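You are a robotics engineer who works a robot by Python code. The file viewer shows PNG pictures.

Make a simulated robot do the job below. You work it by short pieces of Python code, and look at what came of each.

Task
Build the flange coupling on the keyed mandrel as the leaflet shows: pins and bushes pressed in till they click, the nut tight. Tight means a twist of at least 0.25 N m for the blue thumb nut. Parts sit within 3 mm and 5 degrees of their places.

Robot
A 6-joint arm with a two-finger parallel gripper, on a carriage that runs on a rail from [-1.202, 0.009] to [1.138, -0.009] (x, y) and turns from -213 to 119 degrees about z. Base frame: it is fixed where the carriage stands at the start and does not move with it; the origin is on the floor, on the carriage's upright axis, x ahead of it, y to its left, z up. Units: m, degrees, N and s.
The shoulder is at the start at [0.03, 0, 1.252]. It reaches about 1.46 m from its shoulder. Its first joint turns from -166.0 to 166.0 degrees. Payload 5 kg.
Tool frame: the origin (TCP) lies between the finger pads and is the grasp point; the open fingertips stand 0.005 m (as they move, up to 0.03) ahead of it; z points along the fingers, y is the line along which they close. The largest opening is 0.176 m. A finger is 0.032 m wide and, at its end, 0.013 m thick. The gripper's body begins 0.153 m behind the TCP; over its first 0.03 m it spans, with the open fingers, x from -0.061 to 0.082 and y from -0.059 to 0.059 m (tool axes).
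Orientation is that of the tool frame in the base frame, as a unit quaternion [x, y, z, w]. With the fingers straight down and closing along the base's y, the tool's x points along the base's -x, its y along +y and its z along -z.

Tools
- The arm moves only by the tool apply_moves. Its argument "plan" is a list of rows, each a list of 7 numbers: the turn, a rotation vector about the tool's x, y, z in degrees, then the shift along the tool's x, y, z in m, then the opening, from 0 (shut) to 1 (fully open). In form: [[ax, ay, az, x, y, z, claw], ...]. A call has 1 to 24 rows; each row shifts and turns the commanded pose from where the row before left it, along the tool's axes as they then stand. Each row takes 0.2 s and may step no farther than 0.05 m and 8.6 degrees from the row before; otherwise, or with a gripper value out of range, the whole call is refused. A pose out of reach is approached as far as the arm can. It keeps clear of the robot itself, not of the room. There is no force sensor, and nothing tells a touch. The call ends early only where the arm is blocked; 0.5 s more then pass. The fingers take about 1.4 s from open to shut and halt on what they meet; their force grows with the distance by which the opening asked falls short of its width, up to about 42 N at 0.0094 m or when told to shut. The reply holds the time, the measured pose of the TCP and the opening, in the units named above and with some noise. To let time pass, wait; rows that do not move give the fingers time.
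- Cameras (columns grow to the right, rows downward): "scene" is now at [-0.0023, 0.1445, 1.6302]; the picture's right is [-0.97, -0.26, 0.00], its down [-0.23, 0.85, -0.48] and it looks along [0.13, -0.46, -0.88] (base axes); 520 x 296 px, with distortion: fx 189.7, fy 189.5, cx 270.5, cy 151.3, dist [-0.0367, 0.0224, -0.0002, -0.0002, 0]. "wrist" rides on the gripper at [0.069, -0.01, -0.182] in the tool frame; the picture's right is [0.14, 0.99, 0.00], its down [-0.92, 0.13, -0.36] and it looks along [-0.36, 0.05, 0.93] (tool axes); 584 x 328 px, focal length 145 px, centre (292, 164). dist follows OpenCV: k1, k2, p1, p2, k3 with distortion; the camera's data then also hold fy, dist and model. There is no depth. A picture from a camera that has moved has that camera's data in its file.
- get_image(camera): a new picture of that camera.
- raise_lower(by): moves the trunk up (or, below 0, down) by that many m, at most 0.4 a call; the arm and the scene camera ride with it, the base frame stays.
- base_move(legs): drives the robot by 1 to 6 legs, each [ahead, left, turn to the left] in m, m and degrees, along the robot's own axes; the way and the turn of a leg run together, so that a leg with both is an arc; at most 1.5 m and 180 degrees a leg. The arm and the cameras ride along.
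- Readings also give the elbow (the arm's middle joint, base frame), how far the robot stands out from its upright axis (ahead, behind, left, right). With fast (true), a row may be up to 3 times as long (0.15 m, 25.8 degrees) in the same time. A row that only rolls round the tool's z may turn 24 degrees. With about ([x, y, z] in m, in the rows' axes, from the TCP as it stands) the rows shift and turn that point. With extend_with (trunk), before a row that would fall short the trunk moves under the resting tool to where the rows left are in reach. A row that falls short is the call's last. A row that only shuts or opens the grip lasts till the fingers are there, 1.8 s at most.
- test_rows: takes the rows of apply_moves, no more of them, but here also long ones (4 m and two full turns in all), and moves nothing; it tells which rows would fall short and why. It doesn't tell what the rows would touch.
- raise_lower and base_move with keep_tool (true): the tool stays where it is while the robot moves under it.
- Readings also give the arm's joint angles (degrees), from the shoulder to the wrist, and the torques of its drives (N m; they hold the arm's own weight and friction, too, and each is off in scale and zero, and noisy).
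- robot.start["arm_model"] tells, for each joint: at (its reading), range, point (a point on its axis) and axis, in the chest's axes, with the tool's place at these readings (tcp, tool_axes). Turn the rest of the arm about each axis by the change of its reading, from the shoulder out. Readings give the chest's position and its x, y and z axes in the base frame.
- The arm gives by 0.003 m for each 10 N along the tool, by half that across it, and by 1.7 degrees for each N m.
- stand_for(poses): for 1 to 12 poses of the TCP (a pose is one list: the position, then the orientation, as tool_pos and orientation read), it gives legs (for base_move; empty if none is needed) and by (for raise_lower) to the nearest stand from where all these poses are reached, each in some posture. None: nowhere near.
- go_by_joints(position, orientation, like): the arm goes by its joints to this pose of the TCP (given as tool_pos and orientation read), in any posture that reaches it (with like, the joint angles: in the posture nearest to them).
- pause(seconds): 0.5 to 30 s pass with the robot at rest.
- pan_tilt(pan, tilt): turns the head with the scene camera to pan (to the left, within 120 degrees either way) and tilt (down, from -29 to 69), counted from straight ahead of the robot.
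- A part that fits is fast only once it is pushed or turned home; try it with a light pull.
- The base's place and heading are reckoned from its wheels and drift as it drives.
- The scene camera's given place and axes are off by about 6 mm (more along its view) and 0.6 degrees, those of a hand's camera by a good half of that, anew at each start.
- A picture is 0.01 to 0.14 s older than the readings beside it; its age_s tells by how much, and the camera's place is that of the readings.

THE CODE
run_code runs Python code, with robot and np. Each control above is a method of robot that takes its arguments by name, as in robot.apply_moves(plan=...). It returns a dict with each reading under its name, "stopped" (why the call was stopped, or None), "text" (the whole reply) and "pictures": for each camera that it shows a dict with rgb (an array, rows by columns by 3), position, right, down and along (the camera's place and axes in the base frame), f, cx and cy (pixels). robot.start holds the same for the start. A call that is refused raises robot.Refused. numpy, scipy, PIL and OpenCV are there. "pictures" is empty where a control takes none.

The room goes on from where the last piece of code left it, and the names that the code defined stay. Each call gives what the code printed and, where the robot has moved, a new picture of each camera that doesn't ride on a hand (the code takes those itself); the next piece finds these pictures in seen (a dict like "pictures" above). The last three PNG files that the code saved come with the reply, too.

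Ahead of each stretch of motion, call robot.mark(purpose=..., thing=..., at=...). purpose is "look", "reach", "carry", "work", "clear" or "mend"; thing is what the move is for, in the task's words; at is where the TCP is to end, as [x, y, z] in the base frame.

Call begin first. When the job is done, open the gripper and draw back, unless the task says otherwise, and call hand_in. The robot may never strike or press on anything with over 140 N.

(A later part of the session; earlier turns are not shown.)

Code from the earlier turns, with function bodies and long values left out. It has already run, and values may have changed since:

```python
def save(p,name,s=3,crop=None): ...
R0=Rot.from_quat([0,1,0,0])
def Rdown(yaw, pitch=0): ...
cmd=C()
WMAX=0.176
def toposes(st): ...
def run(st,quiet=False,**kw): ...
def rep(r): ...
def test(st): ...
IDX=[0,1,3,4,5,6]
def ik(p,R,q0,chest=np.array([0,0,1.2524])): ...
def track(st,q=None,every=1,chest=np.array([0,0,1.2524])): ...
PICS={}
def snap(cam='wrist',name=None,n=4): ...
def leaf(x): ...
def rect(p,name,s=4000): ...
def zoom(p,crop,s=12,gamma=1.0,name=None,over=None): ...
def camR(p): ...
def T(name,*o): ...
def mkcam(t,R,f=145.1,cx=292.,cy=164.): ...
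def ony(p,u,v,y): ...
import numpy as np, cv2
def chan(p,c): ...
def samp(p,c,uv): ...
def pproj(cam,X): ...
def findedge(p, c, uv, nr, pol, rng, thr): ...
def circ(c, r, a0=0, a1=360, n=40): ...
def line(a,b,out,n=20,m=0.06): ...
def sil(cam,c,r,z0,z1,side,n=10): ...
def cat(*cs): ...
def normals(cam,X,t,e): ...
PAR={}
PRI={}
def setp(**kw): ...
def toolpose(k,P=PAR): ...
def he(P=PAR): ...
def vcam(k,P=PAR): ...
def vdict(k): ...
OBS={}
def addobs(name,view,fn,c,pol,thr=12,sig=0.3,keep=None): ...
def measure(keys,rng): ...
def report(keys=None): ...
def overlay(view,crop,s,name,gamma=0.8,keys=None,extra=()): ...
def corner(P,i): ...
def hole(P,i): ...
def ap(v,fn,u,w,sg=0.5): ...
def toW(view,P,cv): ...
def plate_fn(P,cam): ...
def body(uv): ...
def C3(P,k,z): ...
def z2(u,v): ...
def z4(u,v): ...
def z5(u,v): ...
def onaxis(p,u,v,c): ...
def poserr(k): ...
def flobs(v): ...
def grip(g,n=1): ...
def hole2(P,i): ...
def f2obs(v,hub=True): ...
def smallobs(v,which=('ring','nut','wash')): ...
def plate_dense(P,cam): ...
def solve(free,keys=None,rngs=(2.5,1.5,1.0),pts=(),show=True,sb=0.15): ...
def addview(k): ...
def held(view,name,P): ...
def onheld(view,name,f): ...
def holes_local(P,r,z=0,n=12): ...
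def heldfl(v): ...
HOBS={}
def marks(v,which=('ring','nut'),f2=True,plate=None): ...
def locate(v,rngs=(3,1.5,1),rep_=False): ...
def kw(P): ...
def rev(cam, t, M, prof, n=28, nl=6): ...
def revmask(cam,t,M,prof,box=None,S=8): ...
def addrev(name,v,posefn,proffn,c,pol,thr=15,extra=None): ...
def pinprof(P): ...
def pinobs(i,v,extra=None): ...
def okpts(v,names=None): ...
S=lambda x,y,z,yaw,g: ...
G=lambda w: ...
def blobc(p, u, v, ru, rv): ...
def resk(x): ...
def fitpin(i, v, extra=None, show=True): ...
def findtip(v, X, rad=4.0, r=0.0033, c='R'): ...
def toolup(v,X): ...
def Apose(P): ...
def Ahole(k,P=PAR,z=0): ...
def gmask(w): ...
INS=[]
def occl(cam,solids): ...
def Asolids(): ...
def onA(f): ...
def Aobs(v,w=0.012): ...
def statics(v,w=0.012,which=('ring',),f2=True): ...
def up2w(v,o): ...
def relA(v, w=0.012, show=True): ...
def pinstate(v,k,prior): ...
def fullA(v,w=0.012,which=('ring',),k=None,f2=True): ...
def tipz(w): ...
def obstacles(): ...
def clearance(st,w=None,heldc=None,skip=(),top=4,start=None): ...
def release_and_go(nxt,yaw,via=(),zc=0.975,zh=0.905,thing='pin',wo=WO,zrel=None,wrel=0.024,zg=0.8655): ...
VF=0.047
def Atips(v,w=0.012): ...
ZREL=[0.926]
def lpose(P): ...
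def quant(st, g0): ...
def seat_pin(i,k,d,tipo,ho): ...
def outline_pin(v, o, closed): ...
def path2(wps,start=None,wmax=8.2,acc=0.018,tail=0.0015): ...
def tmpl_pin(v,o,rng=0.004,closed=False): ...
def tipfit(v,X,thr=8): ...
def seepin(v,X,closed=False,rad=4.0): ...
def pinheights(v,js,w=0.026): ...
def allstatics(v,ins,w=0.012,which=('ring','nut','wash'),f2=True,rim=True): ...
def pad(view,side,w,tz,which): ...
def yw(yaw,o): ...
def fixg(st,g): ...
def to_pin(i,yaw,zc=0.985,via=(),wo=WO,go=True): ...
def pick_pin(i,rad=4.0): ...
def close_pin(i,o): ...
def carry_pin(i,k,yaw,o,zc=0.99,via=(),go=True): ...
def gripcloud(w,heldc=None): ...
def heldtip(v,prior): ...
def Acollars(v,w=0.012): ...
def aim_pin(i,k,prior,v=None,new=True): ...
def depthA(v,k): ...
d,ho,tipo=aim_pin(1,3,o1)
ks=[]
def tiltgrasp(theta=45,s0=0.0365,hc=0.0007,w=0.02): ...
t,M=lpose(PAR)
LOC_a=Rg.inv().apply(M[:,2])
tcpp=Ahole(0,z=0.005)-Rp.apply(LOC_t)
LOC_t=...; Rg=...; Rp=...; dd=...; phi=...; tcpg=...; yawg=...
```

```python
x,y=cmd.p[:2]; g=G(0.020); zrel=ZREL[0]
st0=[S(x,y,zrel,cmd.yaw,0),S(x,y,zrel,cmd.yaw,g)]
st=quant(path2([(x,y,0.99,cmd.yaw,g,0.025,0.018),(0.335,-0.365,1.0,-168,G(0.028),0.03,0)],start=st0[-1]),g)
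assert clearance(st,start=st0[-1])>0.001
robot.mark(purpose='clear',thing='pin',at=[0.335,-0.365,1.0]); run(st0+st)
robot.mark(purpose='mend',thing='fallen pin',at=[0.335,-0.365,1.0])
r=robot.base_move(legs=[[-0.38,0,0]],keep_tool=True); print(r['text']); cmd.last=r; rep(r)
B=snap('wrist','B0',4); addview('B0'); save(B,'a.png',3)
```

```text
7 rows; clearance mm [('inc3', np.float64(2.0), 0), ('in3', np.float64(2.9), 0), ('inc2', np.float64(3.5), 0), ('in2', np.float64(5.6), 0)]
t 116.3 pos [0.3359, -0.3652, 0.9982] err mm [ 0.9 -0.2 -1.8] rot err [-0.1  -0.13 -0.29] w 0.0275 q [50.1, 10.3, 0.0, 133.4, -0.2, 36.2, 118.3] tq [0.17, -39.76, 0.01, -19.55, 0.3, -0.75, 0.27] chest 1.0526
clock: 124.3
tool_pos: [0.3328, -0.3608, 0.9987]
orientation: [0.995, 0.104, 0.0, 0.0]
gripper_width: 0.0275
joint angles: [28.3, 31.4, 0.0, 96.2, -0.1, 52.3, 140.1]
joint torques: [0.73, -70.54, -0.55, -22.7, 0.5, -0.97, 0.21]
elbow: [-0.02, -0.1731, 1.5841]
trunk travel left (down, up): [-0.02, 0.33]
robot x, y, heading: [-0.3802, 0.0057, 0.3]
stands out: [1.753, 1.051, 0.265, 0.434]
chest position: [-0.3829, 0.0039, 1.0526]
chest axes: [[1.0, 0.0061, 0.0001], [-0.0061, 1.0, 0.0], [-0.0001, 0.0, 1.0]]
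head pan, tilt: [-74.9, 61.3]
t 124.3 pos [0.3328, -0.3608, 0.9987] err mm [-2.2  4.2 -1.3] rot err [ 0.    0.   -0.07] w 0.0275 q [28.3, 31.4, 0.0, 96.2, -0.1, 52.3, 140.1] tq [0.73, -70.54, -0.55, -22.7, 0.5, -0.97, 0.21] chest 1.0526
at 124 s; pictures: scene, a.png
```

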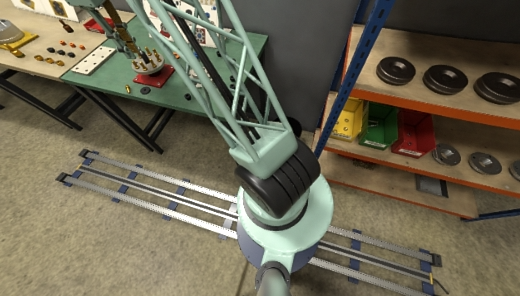

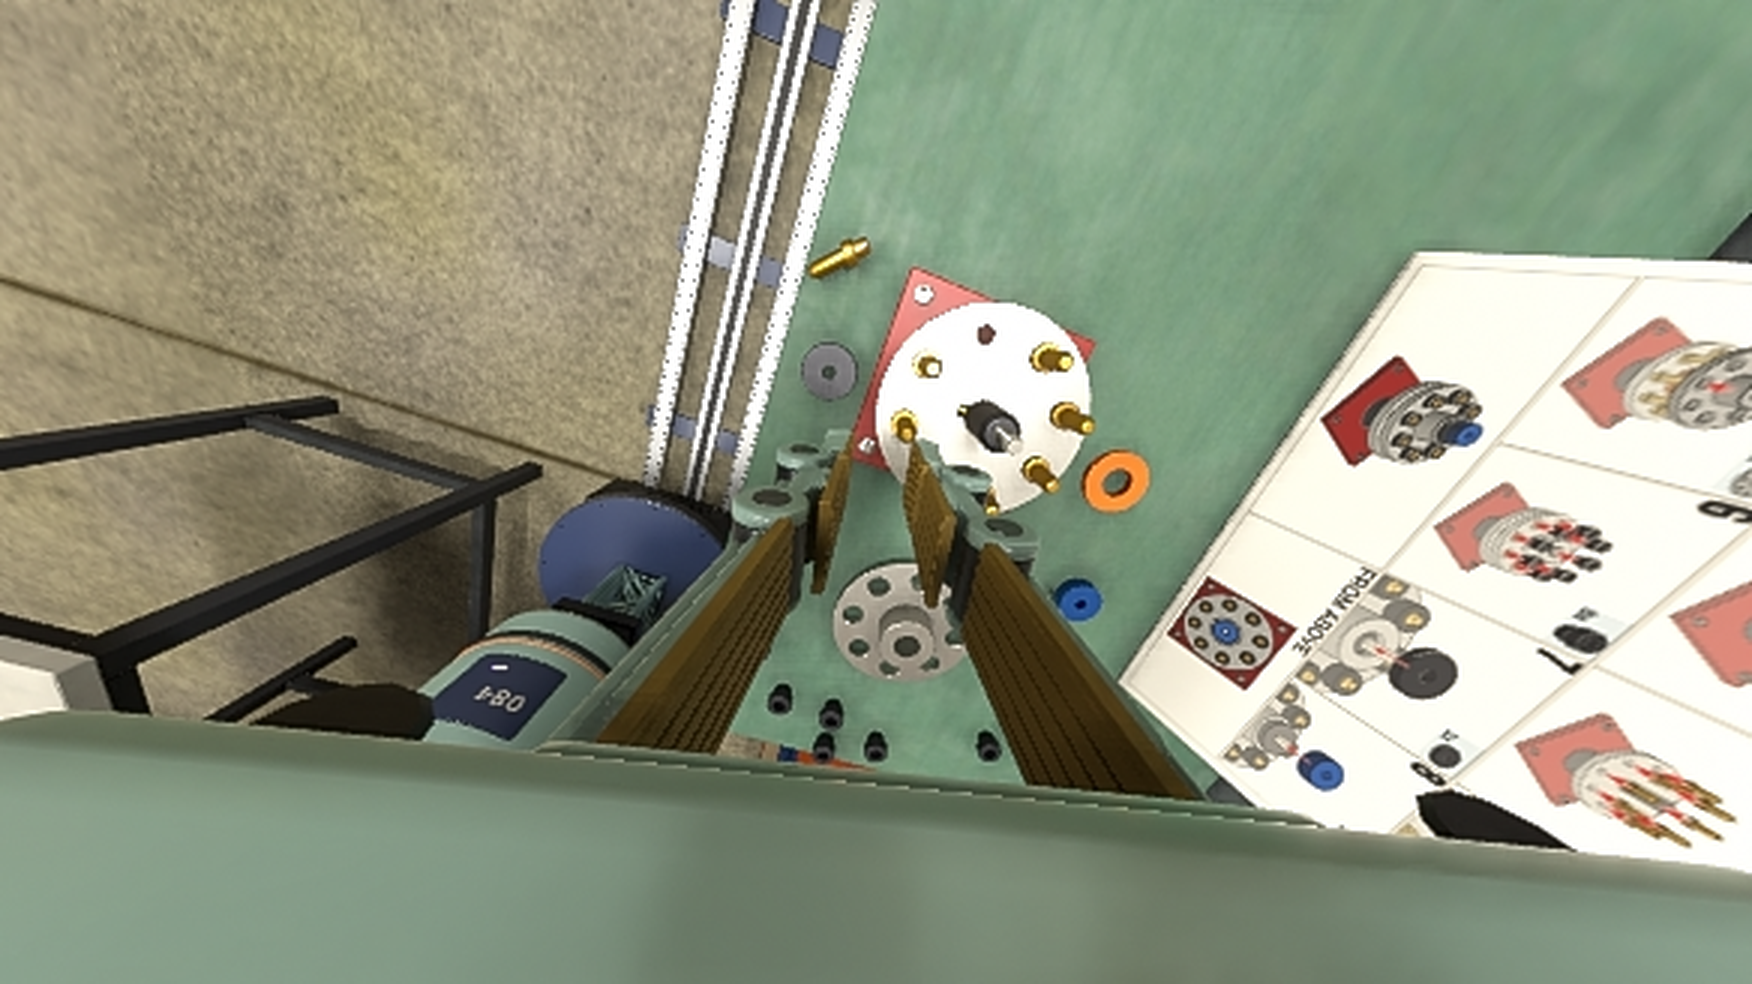

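```python
sv_=INS[:]; v='B0'; allstatics(v,INS[:],w=0.0275); PRI[v+'t']=(np.zeros(3),np.array([0.005,0.005,0.0007])); PRI[v+'r']=(np.zeros(3),np.array([0.08,0.08,0.5]))
locate(v,(4,2,1),rep_=True); zoom(PICS[v],(255,70,400,235),8,0.8,'a.png',okpts(v))
for k in [k for k in OBS if k[1]==v]: HOBS[k]=OBS.pop(k)
```

```text
B0t [0.00063, 0.00046, 0.00123] +- [0.00022, 0.00018, 0.00033]
B0r [0.1059, 0.12635, 0.08199] +- [0.05693, 0.07069, 0.04595]
('f2rim', 'B0') 0 / 60 mean 0.00 rms 0.00
('f2holes', 'B0') 0 / 112 mean 0.00 rms 0.00
('f2bore', 'B0') 0 / 20 mean 0.00 rms 0.00
('ringo', 'B0') 40 / 40 mean -0.07 rms 0.18
('ringi', 'B0') 20 / 20 mean 0.08 rms 0.19
('nuto', 'B0') 20 / 40 mean 0.35 rms 0.48
('washo', 'B0') 36 / 40 mean 0.21 rms 0.27
('plate', 'B0') 53 / 160 mean 0.11 rms 0.20
('Arim', 'B0') 73 / 120 mean -0.02 rms 0.23
B0 tool [ 0.3332 -0.3613  1.0001] -cmd mm [-1.8   3.65  0.11] rot [0.06 0.09 0.06]
at 124 s; pictures: a.png
```

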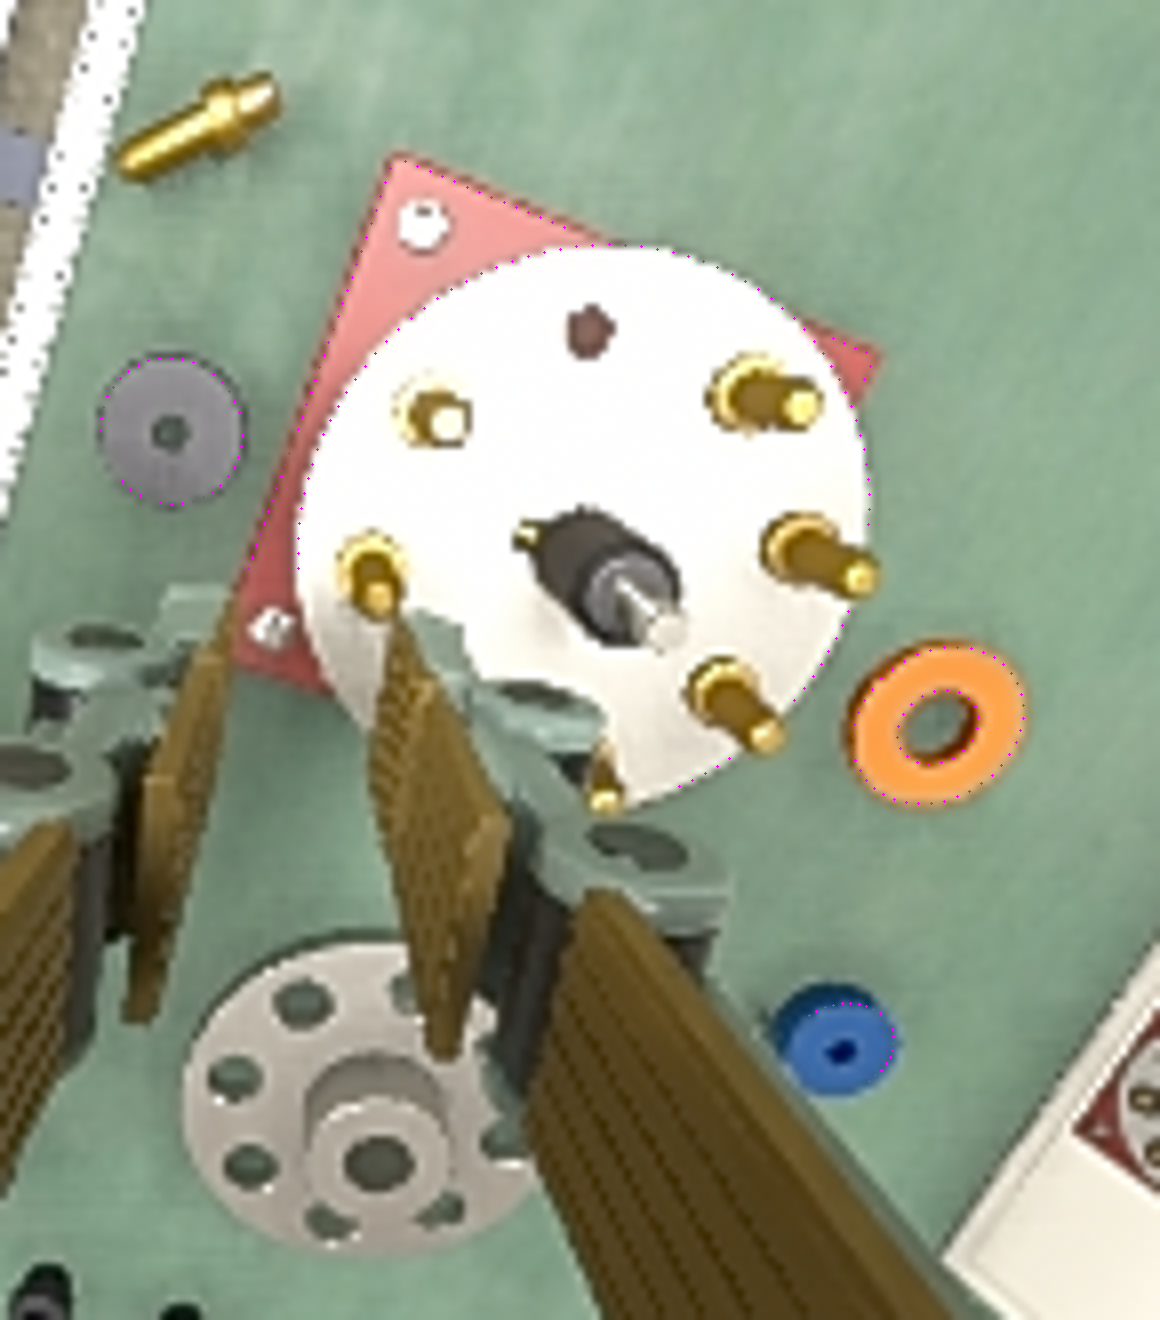

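```python
cmd.p=np.array([0.3330,-0.3612,0.9995]); CH_B=np.array([-0.3829,0.0039,1.0526])
def path3(wps,start=None,wmax=8.2,acc=0.018,tail=0.0015):
    # wps: (x,y,z,yaw,pitch,g,vmax,blend)
    s0=np.array([*cmd.p,cmd.yaw,cmd.pitch,cmd.g]) if start is None else np.array(start,float)
    P=[s0]+[np.array(w[:6],float) for w in wps]; V=[w[6] for w in wps]; Bl=[w[7] for w in wps]
    pts=[P[0]]; vs=[V[0]]
    def add(a,b,v):
        for t in np.linspace(0,1,31)[1:]: pts.append(a+t*(b-a)); vs.append(v)
    cur=P[0]
    for i in range(1,len(P)-1):
        a,b,c=P[i-1],P[i],P[i+1]
        fa=min(0.5 if i>1 else 0.9,Bl[i-1]/max(np.linalg.norm(b[:3]-a[:3]),1e-6)); fc=min(0.5 if i<len(P)-2 else 0.9,Bl[i-1]/max(np.linalg.norm(c[:3]-b[:3]),1e-6))
        s,e=b+(a-b)*fa,b+(c-b)*fc; add(cur,s,V[i-1])
        for t in np.linspace(0,1,21)[1:]: pts.append((1-t)**2*s+2*t*(1-t)*b+t*t*e); vs.append(V[i-1]+(V[i]-V[i-1])*t)
        cur=e
    add(cur,P[-1],V[-1]); pts=np.array(pts); vs=np.array(vs); D=np.diff(pts,axis=0)
    dl=np.maximum(np.linalg.norm(D[:,:3],axis=1),np.hypot(D[:,3],D[:,4])/wmax*0.047)+1e-9
    v=vs.copy(); v[0]=min(v[0],0.008); v[-1]=min(v[-1],0.004)
    for i in range(1,len(v)): v[i]=min(v[i],np.sqrt(v[i-1]**2+2*acc*dl[i-1]))
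    for i in range(len(v)-2,-1,-1): v[i]=min(v[i],np.sqrt(v[i+1]**2+2*acc*dl[i]))
    tt=np.r_[0,np.cumsum(dl/((v[1:]+v[:-1])/2))]; n=int(np.ceil(tt[-1]))
    st=[np.array([np.interp(x,tt,pts[:,k]) for k in range(6)]) for x in np.arange(1,n+1)/n*tt[-1]]
    if tail and len(st)>1:
        a,b=st[-2],st[-1]; L=np.linalg.norm(b[:3]-a[:3])
        if L>3*tail: q=b+(a-b)*tail/L; q[5]=b[5]; st=st[:-1]+[q,b]
    return st
BODY=np.array([[x,y,z] for x in (-0.09,-0.04,0,0.062) for y in (-0.06,0,0.06) for z in (0.153,0.183)])
def clearance(st,w=None,heldc=None,skip=(),top=4,start=None,heldpts=None):
    ob={k:v for k,v in obstacles().items() if k not in skip}; best={}
    prev=np.array([*cmd.p,cmd.yaw,cmd.pitch,cmd.g]) if start is None else start
    for j,s in enumerate(st):
        for f in np.linspace(0,1,7)[1:]:
            q=prev+f*(s-prev); ww=w if w is not None else q[5]*WMAX
            pc=np.r_[gripcloud(ww,heldc),BODY]
            if heldpts is not None: pc=np.r_[pc,heldpts]
            X=q[:3]+(Rdown(q[3],q[4])*R0.inv()).apply(pc)
            for k,(x,y,r,zt) in ob.items():
                dr=np.hypot(X[:,0]-x,X[:,1]-y)-r; dz=X[:,2]-zt
                d=np.where((dr>0)&(dz>0),np.hypot(dr,dz),np.maximum(dr,dz)).min()
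                if k not in best or d<best[k][0]: best[k]=(d,j)
            d=X[:,2].min()-0.8178
            if 'table' not in skip and ('table' not in best or d<best['table'][0]): best['table']=(d,j)
        prev=s
    b=sorted(best.items(),key=lambda kv:kv[1][0])[:top]; print(len(st),'rows; clearance mm',[(k,round(float(d)*1000,1),j) for k,(d,j) in b]); return b[0][1][0]
TH=44; tcpg,yawg,Rg,dd=tiltgrasp(TH); hov=tcpg-0.022*Rg.apply([0,0,1])+[0,0,0.012]; print(tcpg,hov)
g=cmd.g
st=fixg(path3([(0.372,-0.285,0.99,-112,18,g,VF,0.04),(*(hov+[-0.004,0.005,0.03]),yawg,TH,g,VF,0.015),(*hov,yawg,TH,g,0.02,0)]),g)
assert clearance(st,w=0.028)>0.01; test(st); track(st,every=3,chest=CH_B)
```

```text
[ 0.4124 -0.2822  0.8526] [ 0.4021 -0.2709  0.8804]
20 rows; clearance mm [('table', 28.3, 19), ('stud', 35.9, 0), ('shaft', 42.8, 0), ('in2', 44.2, 2)]
20 every row is in reach
0 [   0.335   -0.358    0.999 -165.329    0.859    0.159] [ 27.  32.  96.  -1.  53. 138.] 0.0
3 [   0.349   -0.33     0.996 -145.058    7.374    0.159] [ 23.  33.  93.  -7.  58. 126.] 0.0
6 [   0.364   -0.302    0.989 -122.649   14.786    0.159] [ 17.  34.  94. -17.  57. 116.] 0.0
9 [   0.376   -0.284    0.973 -100.476   22.877    0.159] [ 12.  33. 100. -30.  50. 109.] 0.0
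12 [  0.386  -0.275   0.949 -78.523  31.546   0.159] [  9.  33. 110. -52.  38. 112.] 0.0
15 [  0.394  -0.269   0.921 -56.714  40.371   0.159] [  8.  32. 121. -96.  29. 137.] 0.0
18 [  0.402  -0.271   0.882 -47.745  44.      0.159] [  10.   36.  126. -124.   31.  158.] 0.0
19 [  0.402  -0.271   0.88  -47.745  44.      0.159] [  10.   36.  126. -125.   31.  158.] 0.0
at 124 s; pictures: scene
```

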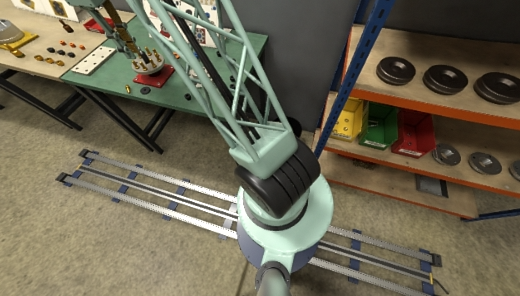

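```python
robot.mark(purpose='mend',thing='fallen pin',at=[float(a) for a in tcpg]); run(st)
B=snap('wrist','L0',4); addview('L0'); save(B,'a.png',3)
def lyingfit(v,free=('lp','lyaw'),keep=None):
    addrev('lying',v,lpose,pinprof,'B',1,15,keep); k=('lying',v); OBS[k]['sb']=0.4; return k
```

```text
t 128.7 pos [0.4049, -0.2701, 0.8797] err mm [ 2.8  0.8 -0.7] rot err [-0.14 -0.03 -0.16] w 0.0275 q [9.9, 36.2, 0.0, 125.4, -124.1, 31.6, 158.0] tq [1.04, -68.52, -0.09, -15.64, -0.21, 2.08, 0.25] chest 1.0526
at 129 s; pictures: scene, a.png
```

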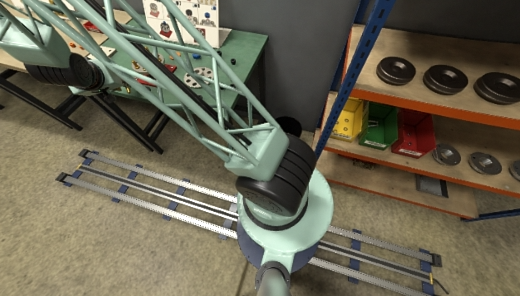

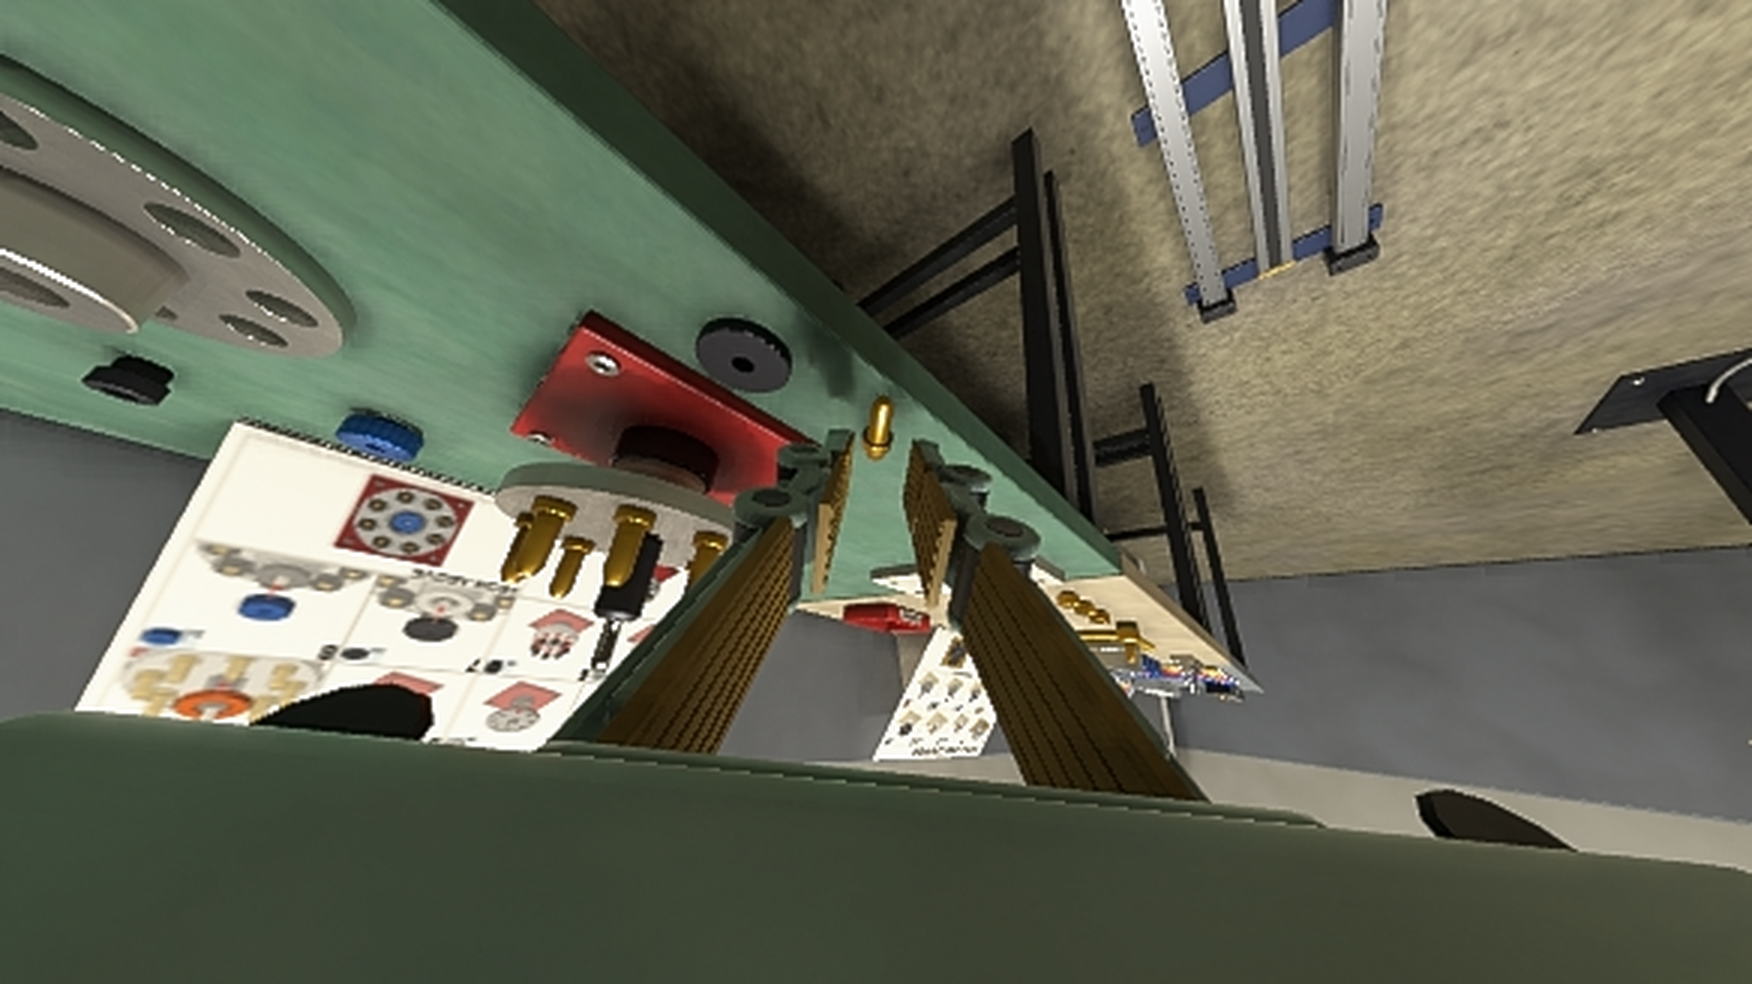

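```python
v='L0'; sv_=INS[:]; allstatics(v,INS[:],w=0.0275,which=('wash',)); OBS[('Arim',v)]['thr']=12; PRI[v+'t']=(np.zeros(3),0.001)
k=lyingfit(v); locate(v,(3,1.5,1),rep_=True); zoom(PICS[v],(160,95,320,200),10,0.8,'a.png',okpts(v))
for k in [k for k in OBS if k[1]==v]: HOBS[k]=OBS.pop(k)
ov=pinheights('L0',[2,3,4,5,1],w=0.0275)
```

```text
L0t [-0.00173, 0.00089, -0.00039] +- [0.00015, 0.00016, 0.00014]
L0r [0.00415, -0.02761, -0.08945] +- [0.0517, 0.03971, 0.04191]
('f2rim', 'L0') 13 / 60 mean -0.13 rms 0.22
('f2holes', 'L0') 47 / 112 mean 0.05 rms 0.24
('f2bore', 'L0') 8 / 20 mean -0.06 rms 0.07
('washo', 'L0') 25 / 40 mean 0.35 rms 0.48
('plate', 'L0') 74 / 160 mean 0.07 rms 0.28
('Arim', 'L0') 42 / 120 mean -0.35 rms 0.44
('lying', 'L0') 71 / 248 mean 0.02 rms 0.25
L0 tool [ 0.4036 -0.2698  0.8789] -cmd mm [ 1.47  1.1  -1.53] rot [-0.15 -0.08 -0.23]
('Arim', 'L0') 39 / 120 mean -0.05 rms 0.26
('Aholes', 'L0') 2 / 112 mean 0.07 rms 0.12
[-0.0014 -0.0003 -0.0004] [-3223.3906]
pin in 2 dz mm [-1.43] 14
pin in 3 dz mm [1.09] 15
pin in 4 dz mm [2.09] 17
pin in 5 dz mm [0.43] 19
pin in 1 dz mm [-1.26] 10
at 129 s; pictures: a.png
```

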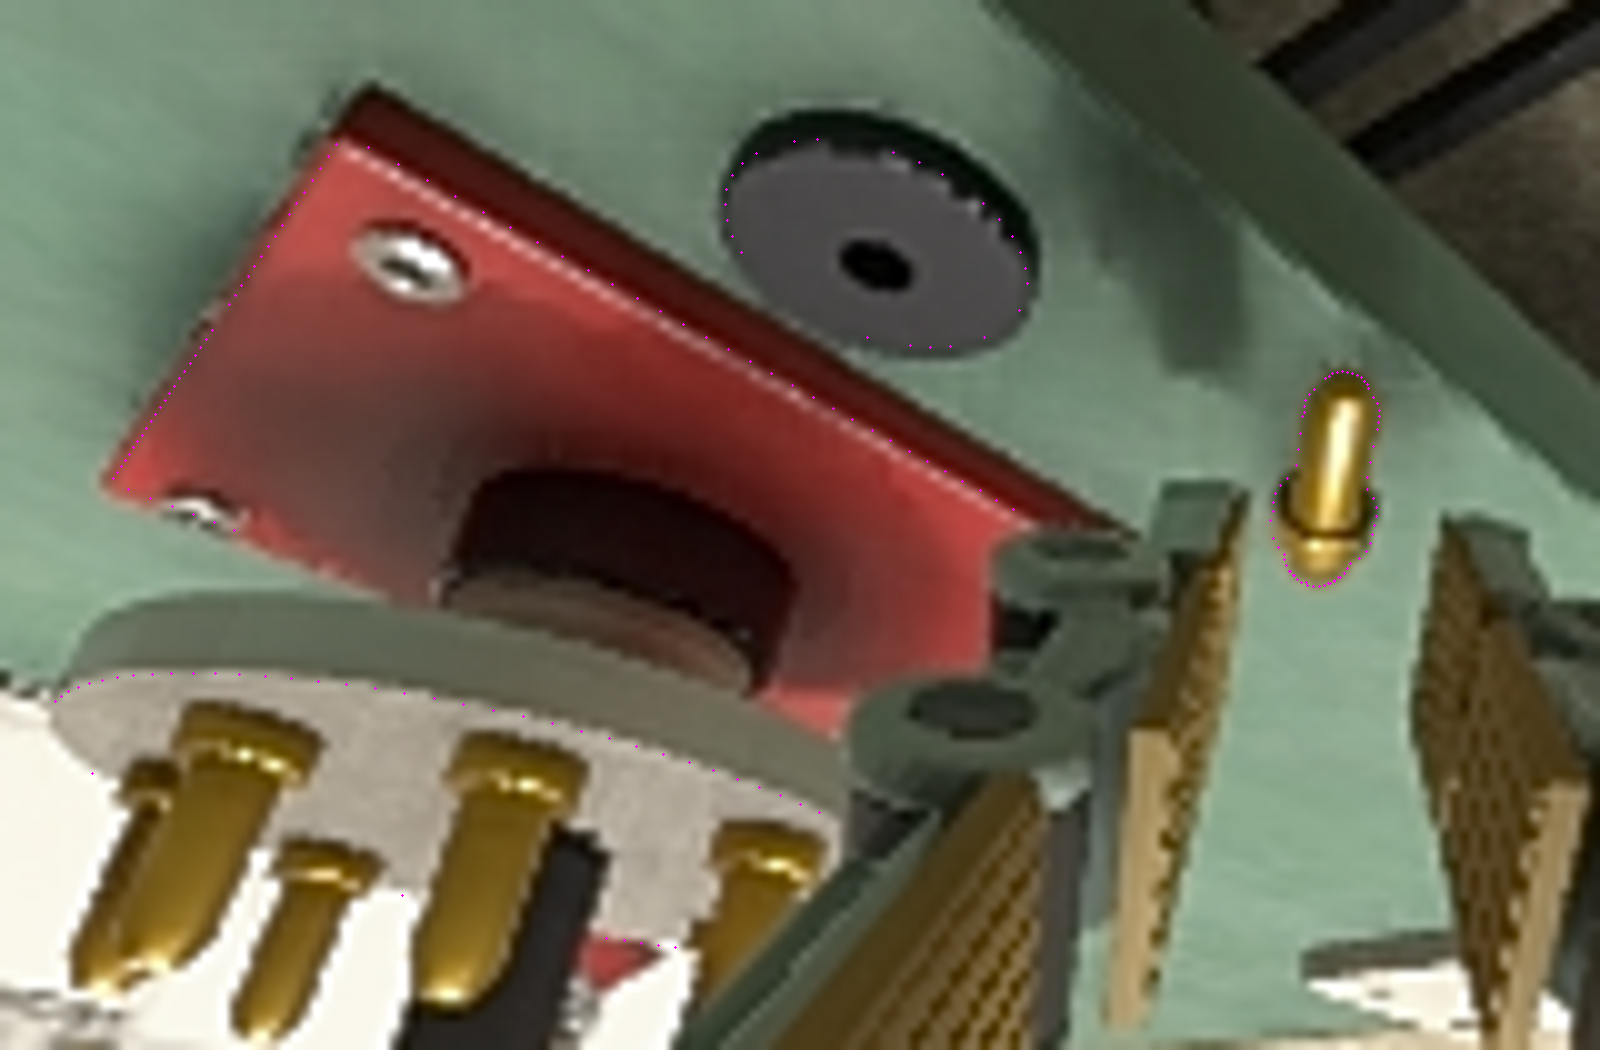

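```python
setp(Ayaw=21.5); PRI['Ayaw']=(np.array([22.3]),1.5)
e=toolpose('L0')[0]-cmd.p; tg=tcpg-0.7*e+[0,0,0.001]; g=cmd.g
run(fixg(path3([(*(tg-0.006*Rg.apply([0,0,1])+[0,0,0.006]),yawg,TH,g,0.012,0.004),(*tg,yawg,TH,g,0.008,0)]),g))
def lview(v,w,withpin=True):
    snap('wrist',v,4); addview(v); allstatics(v,INS[:],w=w,which=('wash',)); OBS[('Arim',v)]['thr']=12; PRI[v+'t']=(np.zeros(3),0.001)
    if withpin: lyingfit(v)
    locate(v,(3,1.5,1),rep_=True); ov=okpts(v)
    for k in [k for k in OBS if k[1]==v]: HOBS[k]=OBS.pop(k)
    return ov
sv_=INS[:]; ov=lview('L1',0.0275); tt,RR=toolpose('L1'); print('off in tool mm',RR.inv().apply(tt-tcpg)*1000,'world',(tt-tcpg)*1000)
zoom(PICS['L1'],(255,120,335,190),14,0.8,'a.png',ov)
```

```text
t 130.0 pos [0.412, -0.2823, 0.8538] err mm [ 0.7  0.7 -0.9] rot err [-0.19 -0.08  0.23] w 0.0275 q [11.0, 38.8, 0.0, 124.6, -128.1, 32.2, 161.1] tq [0.46, -70.31, -0.12, -15.99, -0.15, 1.99, 0.17] chest 1.0526
L1t [-0.00179, 0.00181, 0.00036] +- [0.00014, 0.00016, 0.00012]
L1r [0.06521, 0.00751, -0.09591] +- [0.05127, 0.04013, 0.04347]
('f2rim', 'L1') 12 / 60 mean -0.23 rms 0.32
('f2holes', 'L1') 45 / 112 mean 0.06 rms 0.25
('f2bore', 'L1') 0 / 20 mean 0.00 rms 0.00
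('washo', 'L1') 22 / 40 mean 0.31 rms 0.46
('plate', 'L1') 76 / 160 mean 0.15 rms 0.42
('Arim', 'L1') 37 / 120 mean -0.43 rms 0.56
('lying', 'L1') 71 / 248 mean 0.01 rms 0.27
L1 tool [ 0.4109 -0.2811  0.8536] -cmd mm [-0.46  1.85 -1.1 ] rot [-0.08 -0.03  0.19]
off in tool mm [ 0.6245 -0.3713 -1.9546] world [-1.494   1.0842  0.97  ]
at 130 s; pictures: scene, a.png
```

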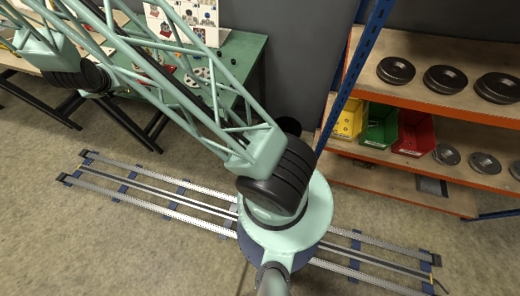

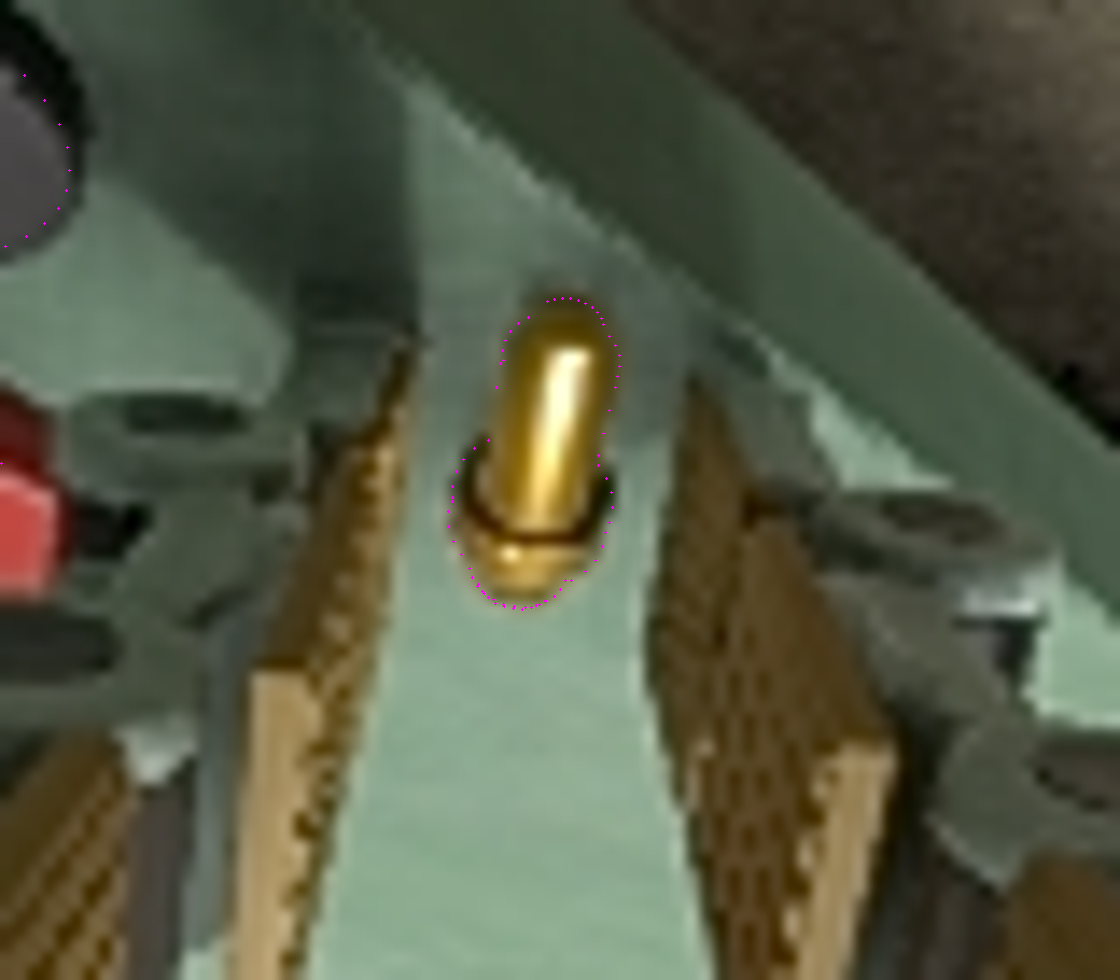

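```python
tg=cmd.p+Rg.apply([-0.0003,0.0003,0.0014])
S6=lambda p,yaw,pitch,g: np.array([*p,yaw,pitch,g],float)
run([S6(tg,yawg,TH,G(0.019)),S6(tg,yawg,TH,G(0.019)),S6(tg,yawg,TH,G(0.005))])
ov=lview('L2',0.012,False); cam=vcam('L2'); X,_,_=rev(cam,*lpose(PAR),pinprof(PAR))
zoom(PICS['L2'],(255,120,335,190),14,0.8,'a.png',[pproj(cam,X)[::2]])
```

```text
t 130.9 pos [0.4125, -0.2833, 0.8526] err mm [ 0.1  0.3 -1.3] rot err [-0.1   0.    0.12] w 0.012 q [11.1, 38.9, 0.0, 124.5, -128.3, 32.1, 161.2] tq [1.11, -70.88, -0.11, -15.58, -0.18, 2.04, 0.28] chest 1.0526
L2t [-0.00186, 0.00207, -0.00119] +- [0.00016, 0.00029, 0.00019]
L2r [0.04966, 0.04927, 0.04103] +- [0.05322, 0.04241, 0.04977]
('f2rim', 'L2') 11 / 60 mean -0.20 rms 0.30
('f2holes', 'L2') 42 / 112 mean 0.03 rms 0.14
('f2bore', 'L2') 0 / 20 mean 0.00 rms 0.00
('washo', 'L2') 22 / 40 mean 0.27 rms 0.55
('plate', 'L2') 68 / 160 mean 0.04 rms 0.36
('Arim', 'L2') 38 / 120 mean -0.57 rms 0.61
L2 tool [ 0.4113 -0.2818  0.852 ] -cmd mm [-1.02  1.84 -1.87] rot [-0.07  0.05  0.21]
at 131 s; pictures: scene, a.png
```

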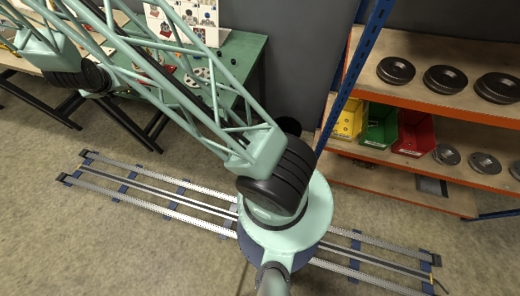

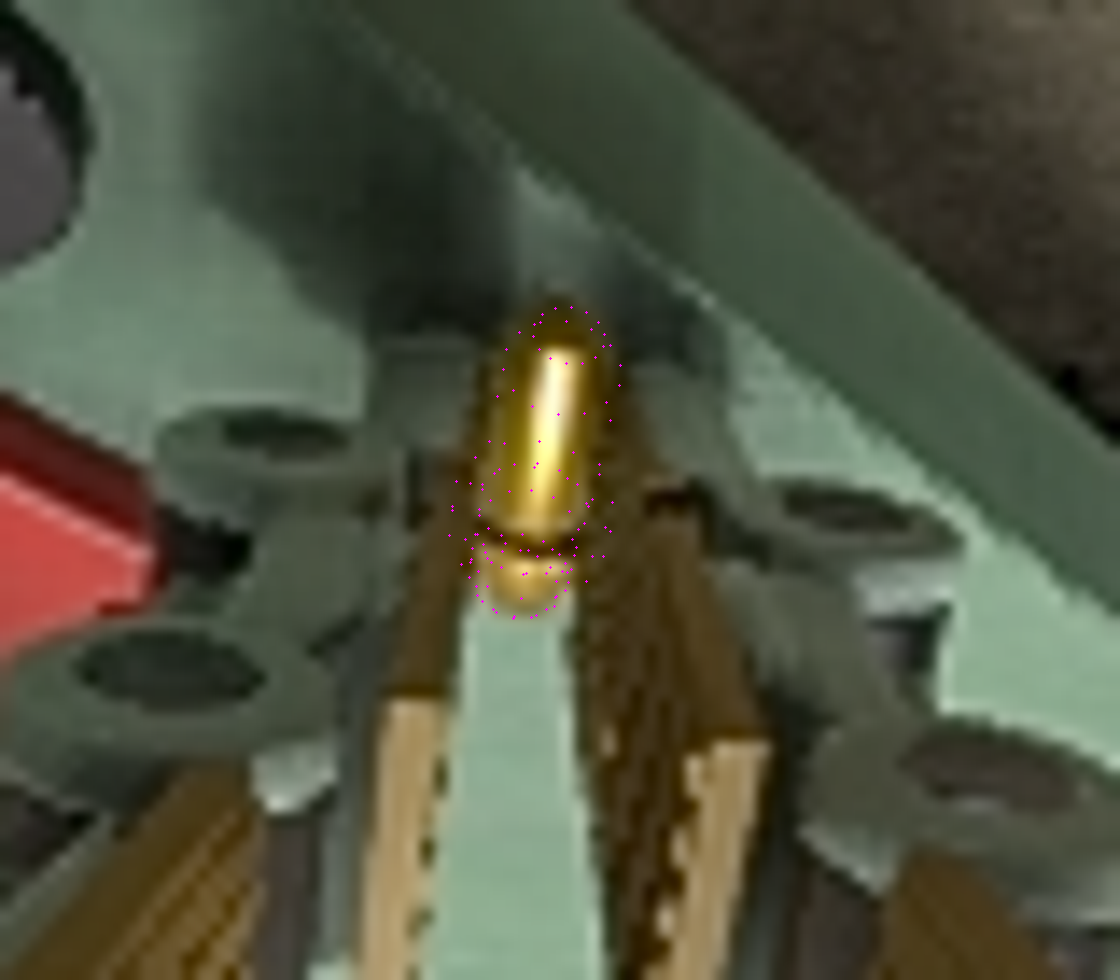

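```python
tt,RR=toolpose('L2'); t,M=lpose(PAR); LOC_t=RR.inv().apply(t-tt); LOC_a=RR.inv().apply(M[:,2]); print(LOC_t,LOC_a)
LOC_t[1]=-0.0001; LOC_a[1]=0; LOC_a/=np.linalg.norm(LOC_a)
phi=float(np.degrees(np.arccos(-LOC_a[2]))); LN=42; Rp=Rdown(LN,-phi); print(phi,Rp.apply(LOC_a))
hovp=Ahole(0,z=0.007)-Rp.apply(LOC_t); print(hovp)
e1=np.cross(LOC_a,[0,1,0]); HP=np.array([LOC_t+z*LOC_a+r*(np.cos(a)*e1+np.sin(a)*np.array([0,1,0])) for r,z in [(0.006,0),(0.009,0.011),(0.009,0.016),(0.006,0.045)] for a in np.radians(np.arange(0,360,30))])
HP=R0.apply(HP); g=cmd.g
st=fixg(path3([(*(cmd.p+[0.004,-0.004,0.045]),yawg,TH-3,g,0.02,0.02),(0.485,-0.335,0.965,-38,2,g,0.04,0.04),(*(hovp+[0.035,0.015,0.035]),LN-6,-phi+4,g,0.04,0.02),(*(hovp+[0,0,0.018]),LN,-phi,g,0.02,0.008),(*hovp,LN,-phi,g,0.012,0)]),g)
clearance(st,w=0.012,heldpts=HP,skip=('table',),top=6); clearance([S6(hovp-[0,0,0.015],LN,-phi,g)],w=0.020,start=st[-1],top=6); test(st); q=track(st,every=2,chest=CH_B)
```

```text
[-0.0158  0.0004  0.0475] [ 0.8037  0.0038 -0.595 ]
53.484145126966744 [-0. -0.  1.]
[ 0.4347 -0.3848  0.9378]
27 rows; clearance mm [('flange', 6.9, 26), ('in1', 15.4, 26), ('in7', 21.3, 26), ('inc1', 21.6, 26), ('inc7', 25.1, 26), ('shaft', 31.1, 25)]
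1 rows; clearance mm [('flange', 3.7, 0), ('in1', 10.4, 0), ('inc1', 11.5, 0), ('in7', 16.0, 0), ('inc7', 25.1, 0), ('shaft', 30.7, 0)]
27 every row is in reach
0 [  0.414  -0.285   0.869 -47.745  42.973   0.028] [  11.   37.  124. -124.   29.  157.] 0.0
2 [  0.425  -0.294   0.907 -46.443  35.825   0.028] [ 14.  34. 118. -98.  19. 126.] 0.0
4 [  0.449  -0.31    0.93  -43.17   22.691   0.028] [ 18.  34. 105. -26.  22.  48.] 0.0
6 [  0.469  -0.325   0.95  -38.601   9.946   0.028] [21. 38. 91. -5. 42. 21.] 0.0
8 [  0.477  -0.335   0.96  -29.914  -0.517   0.028] [22. 43. 79.  0. 59.  8.] 0.0
10 [  0.479  -0.342   0.965 -19.789  -9.629   0.028] [22. 48. 67. -0. 74. -2.] 0.0
12 [  0.479  -0.348   0.968  -9.031 -17.989   0.028] [ 22.  53.  57.  -4.  87. -12.] 0.0
14 [  0.477  -0.354   0.969   2.038 -25.855   0.028] [ 20.  58.  49.  -9.  97. -21.] 0.0
16 [  0.474  -0.359   0.97   12.553 -33.168   0.028] [ 18.  61.  44. -17. 104. -30.] 0.0
18 [  0.47   -0.364   0.97   22.121 -39.816   0.028] [ 16.  62.  44. -24. 106. -38.] 0.0
20 [  0.465  -0.369   0.969  30.639 -45.725   0.028] [ 14.  62.  47. -31. 104. -43.] 0.0
22 [  0.456  -0.375   0.966  37.811 -50.678   0.028] [ 12.  61.  53. -37. 101. -45.] 0.0
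24 [  0.435  -0.385   0.948  42.    -53.484   0.028] [ 12.  59.  61. -41.  96. -44.] 0.0
26 [  0.435  -0.385   0.938  42.    -53.484   0.028] [ 12.  60.  62. -41.  95. -44.] 0.0
at 131 s; pictures: scene
```

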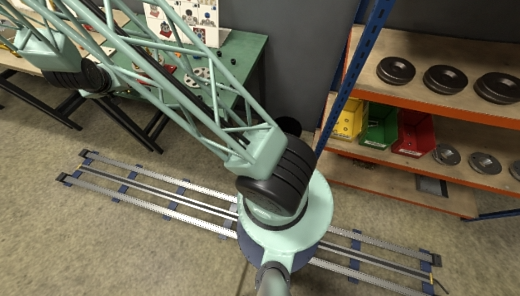

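```python
s0=np.array([*cmd.p,cmd.yaw,cmd.pitch,cmd.g]); full=[s0]+st
ts=np.r_[0.25,0.6,np.arange(1,7,0.5),np.arange(7,len(full))]
st2=fixg([np.array([np.interp(x,np.arange(len(full)),np.array(full)[:,k]) for k in range(6)]) for x in ts],g); print(len(st2))
run(st2[:12]); assert 0.0105<cmd.last['gripper_width']<0.0135
run(st2[12:]); assert 0.0105<cmd.last['gripper_width']<0.0135
B=snap('wrist','L3',4); addview('L3'); save(B,'a.png',3); zoom(B,(235,90,355,210),10,0.8,'b.png')
```

```text
35
t 134.2 pos [0.457, -0.3135, 0.9348] err mm [ 2.6  0.4 -0.7] rot err [ 0.02  0.11 -0.03] w 0.012 q [18.7, 35.0, 0.0, 101.3, -17.6, 27.0, 38.5] tq [1.53, -75.97, 0.1, -22.42, -0.15, -2.13, 0.26] chest 1.0526
t 139.3 pos [0.4374, -0.383, 0.9382] err mm [2.7 1.8 0.4] rot err [ 0.02 -0.13  0.14] w 0.012 q [12.3, 59.6, 0.0, 61.6, -40.8, 95.4, -44.0] tq [1.3, -99.26, -0.35, -22.79, -1.78, 1.92, 0.28] chest 1.0526
at 139 s; pictures: scene, a.png, b.png
```

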